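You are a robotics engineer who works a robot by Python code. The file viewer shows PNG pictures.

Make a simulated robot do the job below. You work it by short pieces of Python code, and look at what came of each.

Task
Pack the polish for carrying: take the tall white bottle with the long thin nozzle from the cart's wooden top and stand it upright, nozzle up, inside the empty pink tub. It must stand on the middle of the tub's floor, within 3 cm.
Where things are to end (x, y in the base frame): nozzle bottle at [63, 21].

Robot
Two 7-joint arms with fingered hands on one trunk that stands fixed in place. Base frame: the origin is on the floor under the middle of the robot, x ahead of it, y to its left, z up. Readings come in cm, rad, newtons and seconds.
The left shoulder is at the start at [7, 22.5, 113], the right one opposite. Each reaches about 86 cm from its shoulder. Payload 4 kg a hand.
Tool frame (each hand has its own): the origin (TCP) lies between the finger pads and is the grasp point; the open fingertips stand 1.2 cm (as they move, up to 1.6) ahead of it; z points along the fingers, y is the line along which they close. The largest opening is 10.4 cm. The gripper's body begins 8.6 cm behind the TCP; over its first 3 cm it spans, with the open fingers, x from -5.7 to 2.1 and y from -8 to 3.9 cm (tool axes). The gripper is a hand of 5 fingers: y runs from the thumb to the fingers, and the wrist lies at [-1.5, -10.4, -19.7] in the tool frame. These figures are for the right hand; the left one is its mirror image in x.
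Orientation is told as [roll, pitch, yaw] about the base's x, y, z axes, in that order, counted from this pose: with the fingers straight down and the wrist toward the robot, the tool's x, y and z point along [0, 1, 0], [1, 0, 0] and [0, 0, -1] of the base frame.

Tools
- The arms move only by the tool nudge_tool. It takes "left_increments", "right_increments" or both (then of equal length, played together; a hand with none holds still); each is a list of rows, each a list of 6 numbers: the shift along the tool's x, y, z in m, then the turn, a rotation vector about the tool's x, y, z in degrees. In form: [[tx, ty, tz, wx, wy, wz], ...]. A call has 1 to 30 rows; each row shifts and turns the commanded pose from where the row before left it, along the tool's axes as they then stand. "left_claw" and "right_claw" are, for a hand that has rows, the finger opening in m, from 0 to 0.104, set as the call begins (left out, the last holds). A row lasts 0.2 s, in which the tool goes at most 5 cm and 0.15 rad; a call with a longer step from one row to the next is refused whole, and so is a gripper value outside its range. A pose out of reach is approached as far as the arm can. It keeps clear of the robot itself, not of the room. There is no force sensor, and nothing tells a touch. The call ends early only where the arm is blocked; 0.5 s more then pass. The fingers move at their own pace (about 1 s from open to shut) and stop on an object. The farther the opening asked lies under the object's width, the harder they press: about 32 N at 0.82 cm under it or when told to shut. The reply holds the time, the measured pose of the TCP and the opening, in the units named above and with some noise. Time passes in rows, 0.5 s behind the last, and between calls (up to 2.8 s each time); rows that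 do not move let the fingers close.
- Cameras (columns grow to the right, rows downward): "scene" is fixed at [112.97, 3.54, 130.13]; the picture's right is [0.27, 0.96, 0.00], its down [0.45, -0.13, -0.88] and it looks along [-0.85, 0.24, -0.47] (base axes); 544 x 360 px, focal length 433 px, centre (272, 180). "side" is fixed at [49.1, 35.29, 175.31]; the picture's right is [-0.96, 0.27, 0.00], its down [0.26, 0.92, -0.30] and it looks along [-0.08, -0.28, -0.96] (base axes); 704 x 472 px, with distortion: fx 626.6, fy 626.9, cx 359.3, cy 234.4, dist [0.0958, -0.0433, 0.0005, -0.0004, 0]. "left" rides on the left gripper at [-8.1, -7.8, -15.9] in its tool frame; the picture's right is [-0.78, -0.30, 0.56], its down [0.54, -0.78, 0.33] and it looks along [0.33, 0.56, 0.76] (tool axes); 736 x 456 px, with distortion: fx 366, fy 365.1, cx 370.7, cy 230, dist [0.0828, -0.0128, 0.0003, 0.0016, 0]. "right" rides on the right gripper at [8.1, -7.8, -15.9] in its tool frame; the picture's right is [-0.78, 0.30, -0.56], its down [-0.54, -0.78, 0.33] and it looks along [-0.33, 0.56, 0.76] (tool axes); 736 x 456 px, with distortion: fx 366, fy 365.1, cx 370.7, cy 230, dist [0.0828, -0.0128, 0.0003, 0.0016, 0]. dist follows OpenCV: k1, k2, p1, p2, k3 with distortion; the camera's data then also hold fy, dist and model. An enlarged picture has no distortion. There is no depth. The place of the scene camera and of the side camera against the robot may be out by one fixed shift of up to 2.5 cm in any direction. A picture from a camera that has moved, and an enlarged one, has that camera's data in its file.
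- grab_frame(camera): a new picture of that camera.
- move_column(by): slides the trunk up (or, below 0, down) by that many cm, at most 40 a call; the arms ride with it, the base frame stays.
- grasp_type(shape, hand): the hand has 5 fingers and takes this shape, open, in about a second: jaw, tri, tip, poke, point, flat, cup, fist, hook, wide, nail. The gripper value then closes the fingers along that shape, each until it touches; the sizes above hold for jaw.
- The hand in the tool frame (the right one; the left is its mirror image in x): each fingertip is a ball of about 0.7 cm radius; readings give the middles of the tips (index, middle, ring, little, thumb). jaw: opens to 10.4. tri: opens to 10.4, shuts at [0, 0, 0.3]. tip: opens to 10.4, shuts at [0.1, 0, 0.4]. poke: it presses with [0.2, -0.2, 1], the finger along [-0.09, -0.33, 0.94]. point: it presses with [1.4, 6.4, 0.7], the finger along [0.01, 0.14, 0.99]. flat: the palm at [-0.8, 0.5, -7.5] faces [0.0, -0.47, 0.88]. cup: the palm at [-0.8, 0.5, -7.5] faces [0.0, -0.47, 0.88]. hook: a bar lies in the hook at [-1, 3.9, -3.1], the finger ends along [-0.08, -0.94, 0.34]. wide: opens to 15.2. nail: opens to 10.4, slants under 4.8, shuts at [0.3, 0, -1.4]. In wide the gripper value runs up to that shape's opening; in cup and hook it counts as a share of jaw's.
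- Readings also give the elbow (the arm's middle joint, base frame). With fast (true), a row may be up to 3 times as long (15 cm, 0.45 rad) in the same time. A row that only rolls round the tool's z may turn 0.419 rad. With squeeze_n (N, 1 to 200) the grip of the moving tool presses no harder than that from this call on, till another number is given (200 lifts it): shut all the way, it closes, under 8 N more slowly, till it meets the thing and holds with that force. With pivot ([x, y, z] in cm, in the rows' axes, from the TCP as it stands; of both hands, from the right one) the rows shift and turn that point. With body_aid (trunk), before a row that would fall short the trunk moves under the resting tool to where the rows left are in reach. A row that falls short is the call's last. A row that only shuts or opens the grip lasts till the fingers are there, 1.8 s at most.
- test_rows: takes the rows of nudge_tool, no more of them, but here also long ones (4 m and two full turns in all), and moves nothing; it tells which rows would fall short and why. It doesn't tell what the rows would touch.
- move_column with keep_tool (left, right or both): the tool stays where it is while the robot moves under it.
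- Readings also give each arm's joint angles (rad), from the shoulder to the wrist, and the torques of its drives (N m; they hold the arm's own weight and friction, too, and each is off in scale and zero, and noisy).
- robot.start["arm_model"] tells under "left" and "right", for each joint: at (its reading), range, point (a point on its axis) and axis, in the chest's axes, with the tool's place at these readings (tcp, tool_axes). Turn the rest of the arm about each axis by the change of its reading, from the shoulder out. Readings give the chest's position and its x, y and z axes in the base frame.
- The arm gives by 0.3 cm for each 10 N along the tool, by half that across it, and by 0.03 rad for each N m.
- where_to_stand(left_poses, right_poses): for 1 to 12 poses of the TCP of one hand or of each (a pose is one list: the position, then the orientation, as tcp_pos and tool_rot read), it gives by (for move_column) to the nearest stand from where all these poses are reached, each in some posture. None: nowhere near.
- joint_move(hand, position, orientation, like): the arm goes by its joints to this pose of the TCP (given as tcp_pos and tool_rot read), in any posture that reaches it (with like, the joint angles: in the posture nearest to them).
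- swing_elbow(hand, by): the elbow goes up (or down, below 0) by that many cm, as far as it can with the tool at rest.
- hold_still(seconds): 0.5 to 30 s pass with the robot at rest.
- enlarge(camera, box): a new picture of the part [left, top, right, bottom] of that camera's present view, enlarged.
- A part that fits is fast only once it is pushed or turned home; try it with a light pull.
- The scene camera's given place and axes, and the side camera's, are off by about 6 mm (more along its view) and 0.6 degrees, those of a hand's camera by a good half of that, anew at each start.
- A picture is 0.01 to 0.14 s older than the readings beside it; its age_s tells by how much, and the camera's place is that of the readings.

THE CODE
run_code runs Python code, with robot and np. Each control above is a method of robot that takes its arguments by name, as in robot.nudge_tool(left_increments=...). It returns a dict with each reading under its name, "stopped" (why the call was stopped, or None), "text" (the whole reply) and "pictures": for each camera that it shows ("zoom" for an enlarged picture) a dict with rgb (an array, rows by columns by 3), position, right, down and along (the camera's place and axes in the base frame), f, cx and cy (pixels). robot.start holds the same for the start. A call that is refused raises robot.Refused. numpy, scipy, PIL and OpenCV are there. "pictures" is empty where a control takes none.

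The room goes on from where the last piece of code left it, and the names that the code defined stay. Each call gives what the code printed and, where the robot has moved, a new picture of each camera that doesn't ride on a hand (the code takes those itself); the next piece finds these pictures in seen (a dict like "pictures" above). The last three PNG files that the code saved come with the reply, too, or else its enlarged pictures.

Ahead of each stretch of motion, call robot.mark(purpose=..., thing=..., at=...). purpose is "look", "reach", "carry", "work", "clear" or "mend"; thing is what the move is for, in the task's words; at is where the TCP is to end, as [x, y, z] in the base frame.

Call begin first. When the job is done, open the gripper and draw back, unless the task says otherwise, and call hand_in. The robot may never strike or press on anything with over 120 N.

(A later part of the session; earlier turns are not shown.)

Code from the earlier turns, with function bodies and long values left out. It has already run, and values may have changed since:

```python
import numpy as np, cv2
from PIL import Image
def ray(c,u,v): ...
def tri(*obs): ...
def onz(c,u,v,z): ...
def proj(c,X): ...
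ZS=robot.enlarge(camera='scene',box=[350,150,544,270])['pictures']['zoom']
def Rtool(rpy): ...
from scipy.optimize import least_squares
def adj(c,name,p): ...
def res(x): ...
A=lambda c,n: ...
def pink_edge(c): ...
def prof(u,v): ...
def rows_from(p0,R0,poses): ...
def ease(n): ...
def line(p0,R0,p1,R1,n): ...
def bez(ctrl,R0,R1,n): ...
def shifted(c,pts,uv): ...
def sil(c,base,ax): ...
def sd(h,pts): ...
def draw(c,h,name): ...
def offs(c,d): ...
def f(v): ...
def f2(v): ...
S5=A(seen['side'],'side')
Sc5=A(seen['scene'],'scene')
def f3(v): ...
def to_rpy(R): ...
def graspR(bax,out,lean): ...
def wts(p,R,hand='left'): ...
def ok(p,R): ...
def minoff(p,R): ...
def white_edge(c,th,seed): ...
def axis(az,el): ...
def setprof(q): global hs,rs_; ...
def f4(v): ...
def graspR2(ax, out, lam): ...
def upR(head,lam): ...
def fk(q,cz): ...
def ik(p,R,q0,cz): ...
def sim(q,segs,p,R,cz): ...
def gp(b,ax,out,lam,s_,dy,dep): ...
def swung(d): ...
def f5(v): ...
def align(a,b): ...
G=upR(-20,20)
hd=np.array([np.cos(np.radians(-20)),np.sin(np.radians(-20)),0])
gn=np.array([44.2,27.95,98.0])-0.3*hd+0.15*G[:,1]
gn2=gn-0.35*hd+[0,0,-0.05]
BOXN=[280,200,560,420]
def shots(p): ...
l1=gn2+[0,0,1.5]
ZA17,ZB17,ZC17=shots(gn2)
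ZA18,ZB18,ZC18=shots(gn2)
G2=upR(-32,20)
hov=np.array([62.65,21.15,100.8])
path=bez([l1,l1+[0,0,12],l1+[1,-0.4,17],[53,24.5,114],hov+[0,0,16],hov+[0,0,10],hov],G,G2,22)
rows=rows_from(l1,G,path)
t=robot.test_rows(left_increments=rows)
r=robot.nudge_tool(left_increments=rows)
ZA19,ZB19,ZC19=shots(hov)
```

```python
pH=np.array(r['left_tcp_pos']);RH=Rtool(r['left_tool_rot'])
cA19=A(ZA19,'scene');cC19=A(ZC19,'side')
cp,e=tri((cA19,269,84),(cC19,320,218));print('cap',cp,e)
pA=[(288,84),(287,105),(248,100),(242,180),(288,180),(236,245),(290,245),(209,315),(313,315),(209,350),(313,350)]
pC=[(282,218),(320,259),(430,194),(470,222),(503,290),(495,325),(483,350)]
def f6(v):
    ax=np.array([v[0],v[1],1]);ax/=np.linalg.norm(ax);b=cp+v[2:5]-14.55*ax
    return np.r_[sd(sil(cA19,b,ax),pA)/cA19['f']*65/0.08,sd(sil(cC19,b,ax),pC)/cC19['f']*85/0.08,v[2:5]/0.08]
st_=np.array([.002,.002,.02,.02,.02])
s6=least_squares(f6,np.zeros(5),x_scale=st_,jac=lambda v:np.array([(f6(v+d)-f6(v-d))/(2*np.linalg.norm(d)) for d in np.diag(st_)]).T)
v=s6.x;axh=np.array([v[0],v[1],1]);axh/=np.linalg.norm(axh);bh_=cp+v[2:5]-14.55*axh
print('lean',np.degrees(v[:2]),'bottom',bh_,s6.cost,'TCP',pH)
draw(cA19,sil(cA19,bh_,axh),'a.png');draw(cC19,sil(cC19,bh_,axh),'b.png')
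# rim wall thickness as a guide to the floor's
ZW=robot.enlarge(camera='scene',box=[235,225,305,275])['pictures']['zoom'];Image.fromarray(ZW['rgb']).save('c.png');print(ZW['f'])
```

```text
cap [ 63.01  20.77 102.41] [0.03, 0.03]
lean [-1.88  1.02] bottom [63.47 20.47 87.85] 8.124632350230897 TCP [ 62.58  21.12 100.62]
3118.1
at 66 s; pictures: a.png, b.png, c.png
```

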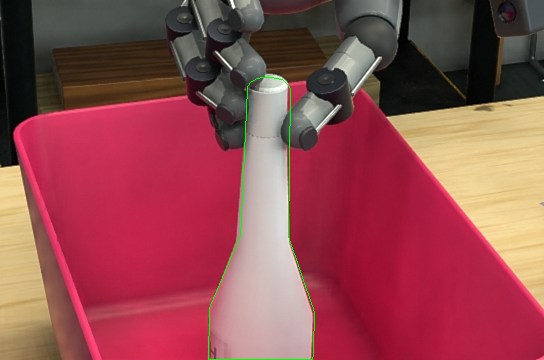

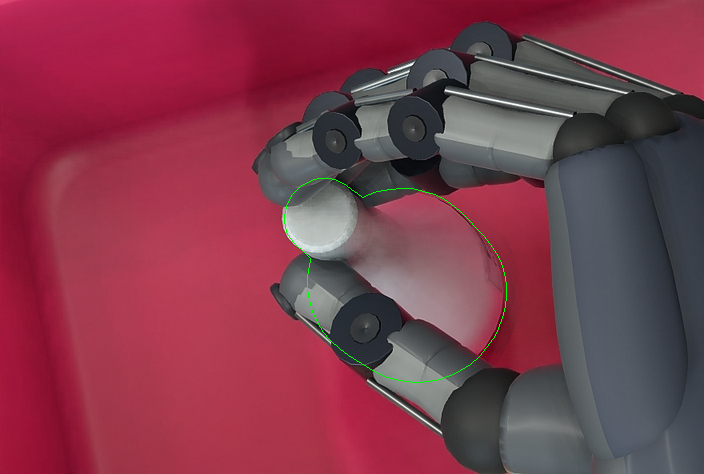

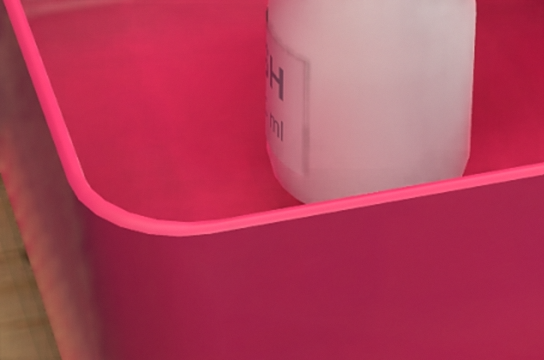

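```python
Ral=align(axh,np.array([0,0,1.]));G3=Ral@RH
pf=np.array([63.0,20.6,85.6])+Ral@(pH-bh_)
path=line(pH,RH,pf+[0,0,0.5],G3,4)+[(pf+[0,0,0.2],G3),(pf,G3)]
print(pf,'cam',pf+G3@[-8.1,-7.8,-15.9])
robot.mark(purpose='carry',thing='tall white bottle with the long thin nozzle',at=[float(a) for a in pf])
r=robot.nudge_tool(left_increments=rows_from(pH,RH,path))
print(r['stopped'],r['left_tcp_pos'],r['left_width'],r['left_fingertips'])
ZA20,ZB20,ZC20=shots(hov)
```

```text
[62.52 21.02 98.4 ] cam [51.49 37.   96.9 ]
None [62.55, 20.95, 98.36] 0.79 [[-0.74, 0.96, 0.48], [1.11, 0.81, 0.42], [2.73, 0.26, 0.01], [4.28, 0.42, -1.23], [0.01, -1.64, 0.3]]
at 68 s; pictures: scene, side, 360_zoom.png, 361_zoom.png, 362_zoom.png
```

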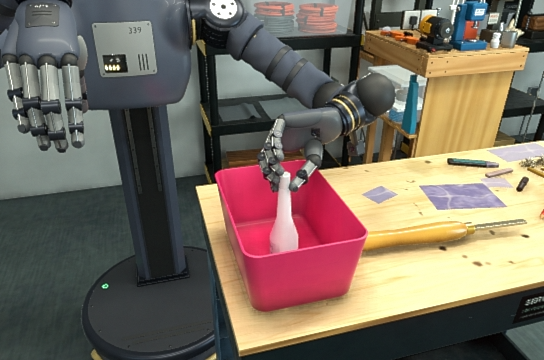

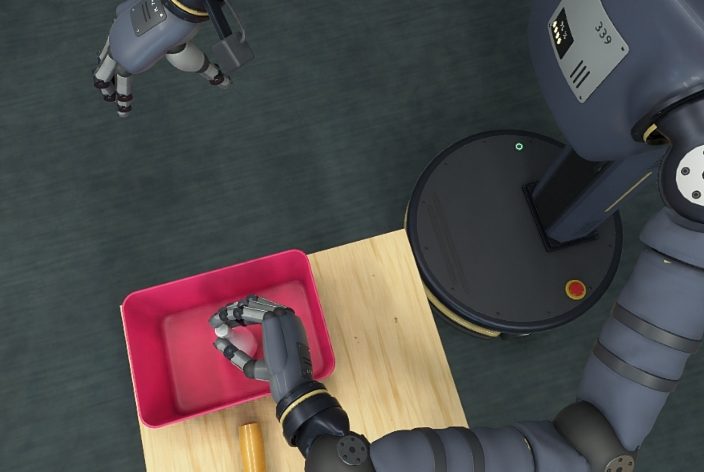

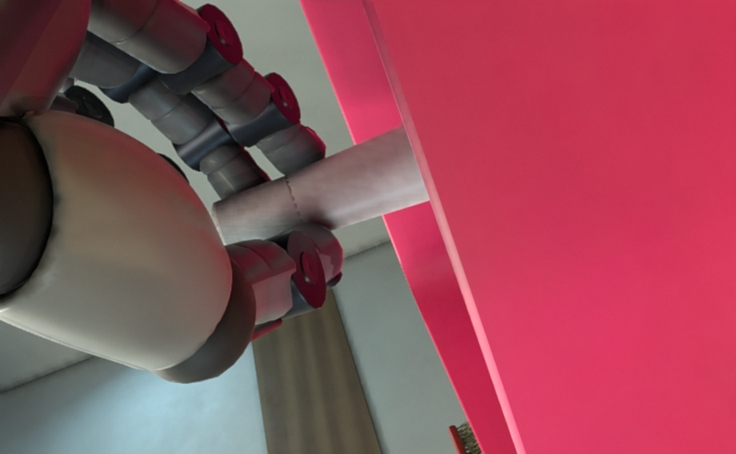

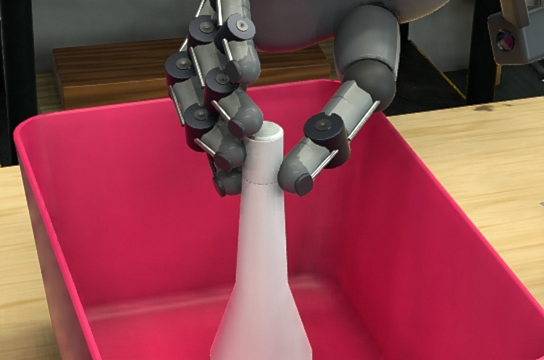

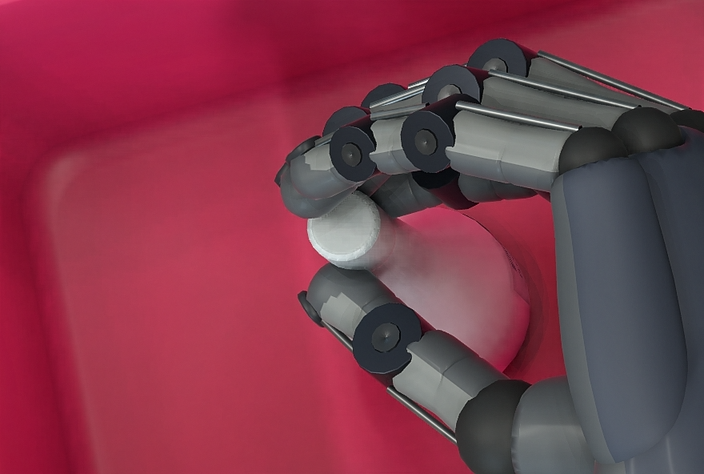

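```python
cp,e=tri((A(ZA20,'scene'),264,131),(A(ZC20,'side'),343,229));print('cap',cp,e)
assert cp[2]<100.35
away=np.array([50,33,112.0])
robot.mark(purpose='clear',thing='tall white bottle with the long thin nozzle',at=[float(a) for a in away])
r=robot.nudge_tool(left_increments=[[0,0,0,0,0,0]],left_claw=0.06);print(r['left_width'],r['left_fingertips'])
assert r['left_width']>5
path=bez([pf,pf+[-1.5,1,8],pf+[-4,3,13],away],G3,G3,10)
rows=rows_from(pf,G3,path)
t=robot.test_rows(left_increments=rows);assert 'every row is in reach' in t['text'],t['text']
r=robot.nudge_tool(left_increments=rows,left_claw=0.09)
print(r['stopped'],r['left_tcp_pos'],r['left_width'])
ZE1=robot.enlarge(camera='scene',box=[190,145,410,360])['pictures']['zoom']
ZE2=robot.enlarge(camera='side',box=[100,220,400,450])['pictures']['zoom']
```

```text
cap [ 62.93  20.68 100.33] [0.06, 0.06]
5.89 [[-0.58, 3.73, 0.37], [1.03, 3.75, 0.38], [2.67, 3.71, 0.08], [4.27, 4.05, -1.16], [-0.01, -3.86, 0.27]]
None [50.16, 33.11, 112.15] 8.99
at 72 s; pictures: scene, side, 367_zoom.png, 368_zoom.png
```

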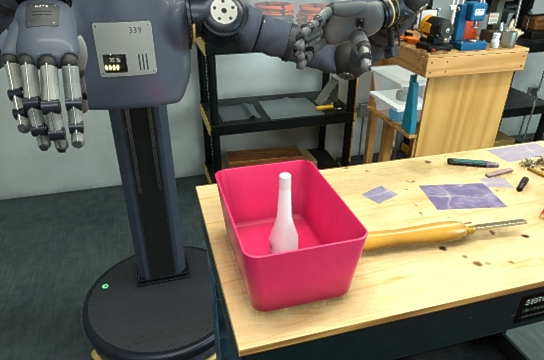

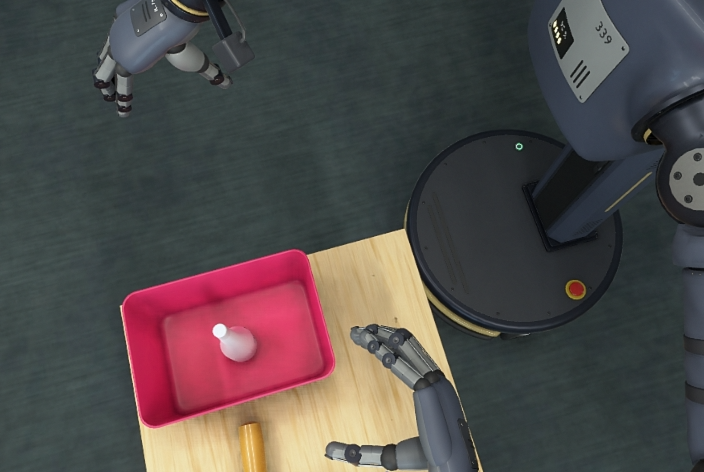

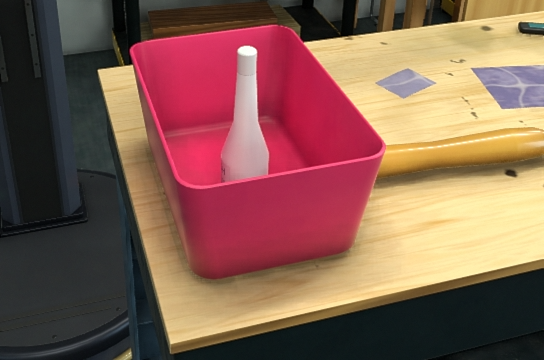

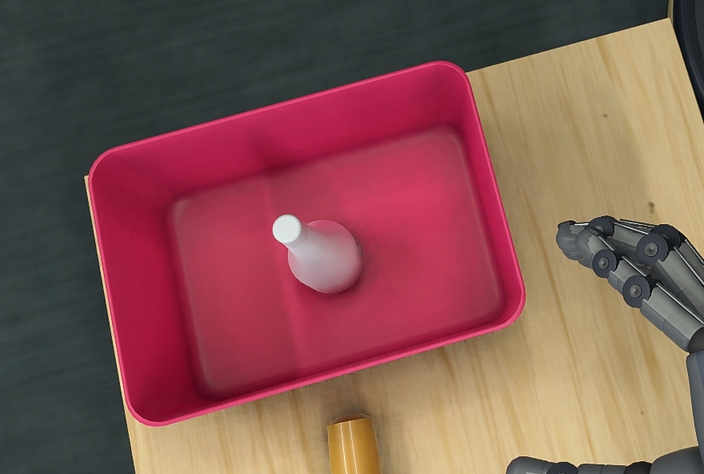

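```python
cp,e=tri((A(ZE1,'scene'),246.5,51),(A(ZE2,'side'),286,228));print('cap',cp,e,'body',onz(A(ZE2,'side'),325,257,87.7))
pts=np.array([onz(A(ZE2,'side'),u,v,96.2)[:2] for u,v in pink_edge(ZE2)[::3]],np.float32);print('tub',cv2.minAreaRect(pts))
ZS2=robot.enlarge(camera='scene',box=[350,150,544,270])['pictures']['zoom']
Image.fromarray(np.hstack([ZS['rgb'],ZS2['rgb']])).save('a.png')
```

```text
cap [ 63.18  20.59 100.31] [0.05, 0.05] body [63.32 20.6  87.7 ]
tub ((62.993011474609375, 20.51850128173828), (23.82867431640625, 16.986167907714844), 0.03619179502129555)
at 72 s; pictures: a.png
```

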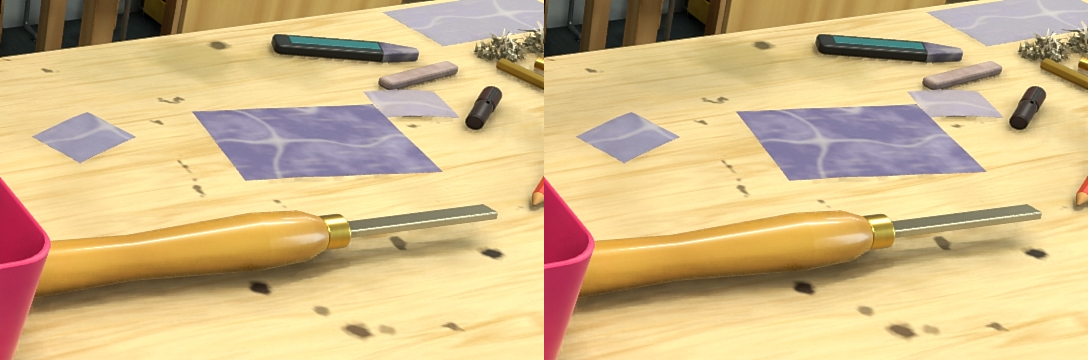

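Request:
hand_in()

```text
Handed in.
```

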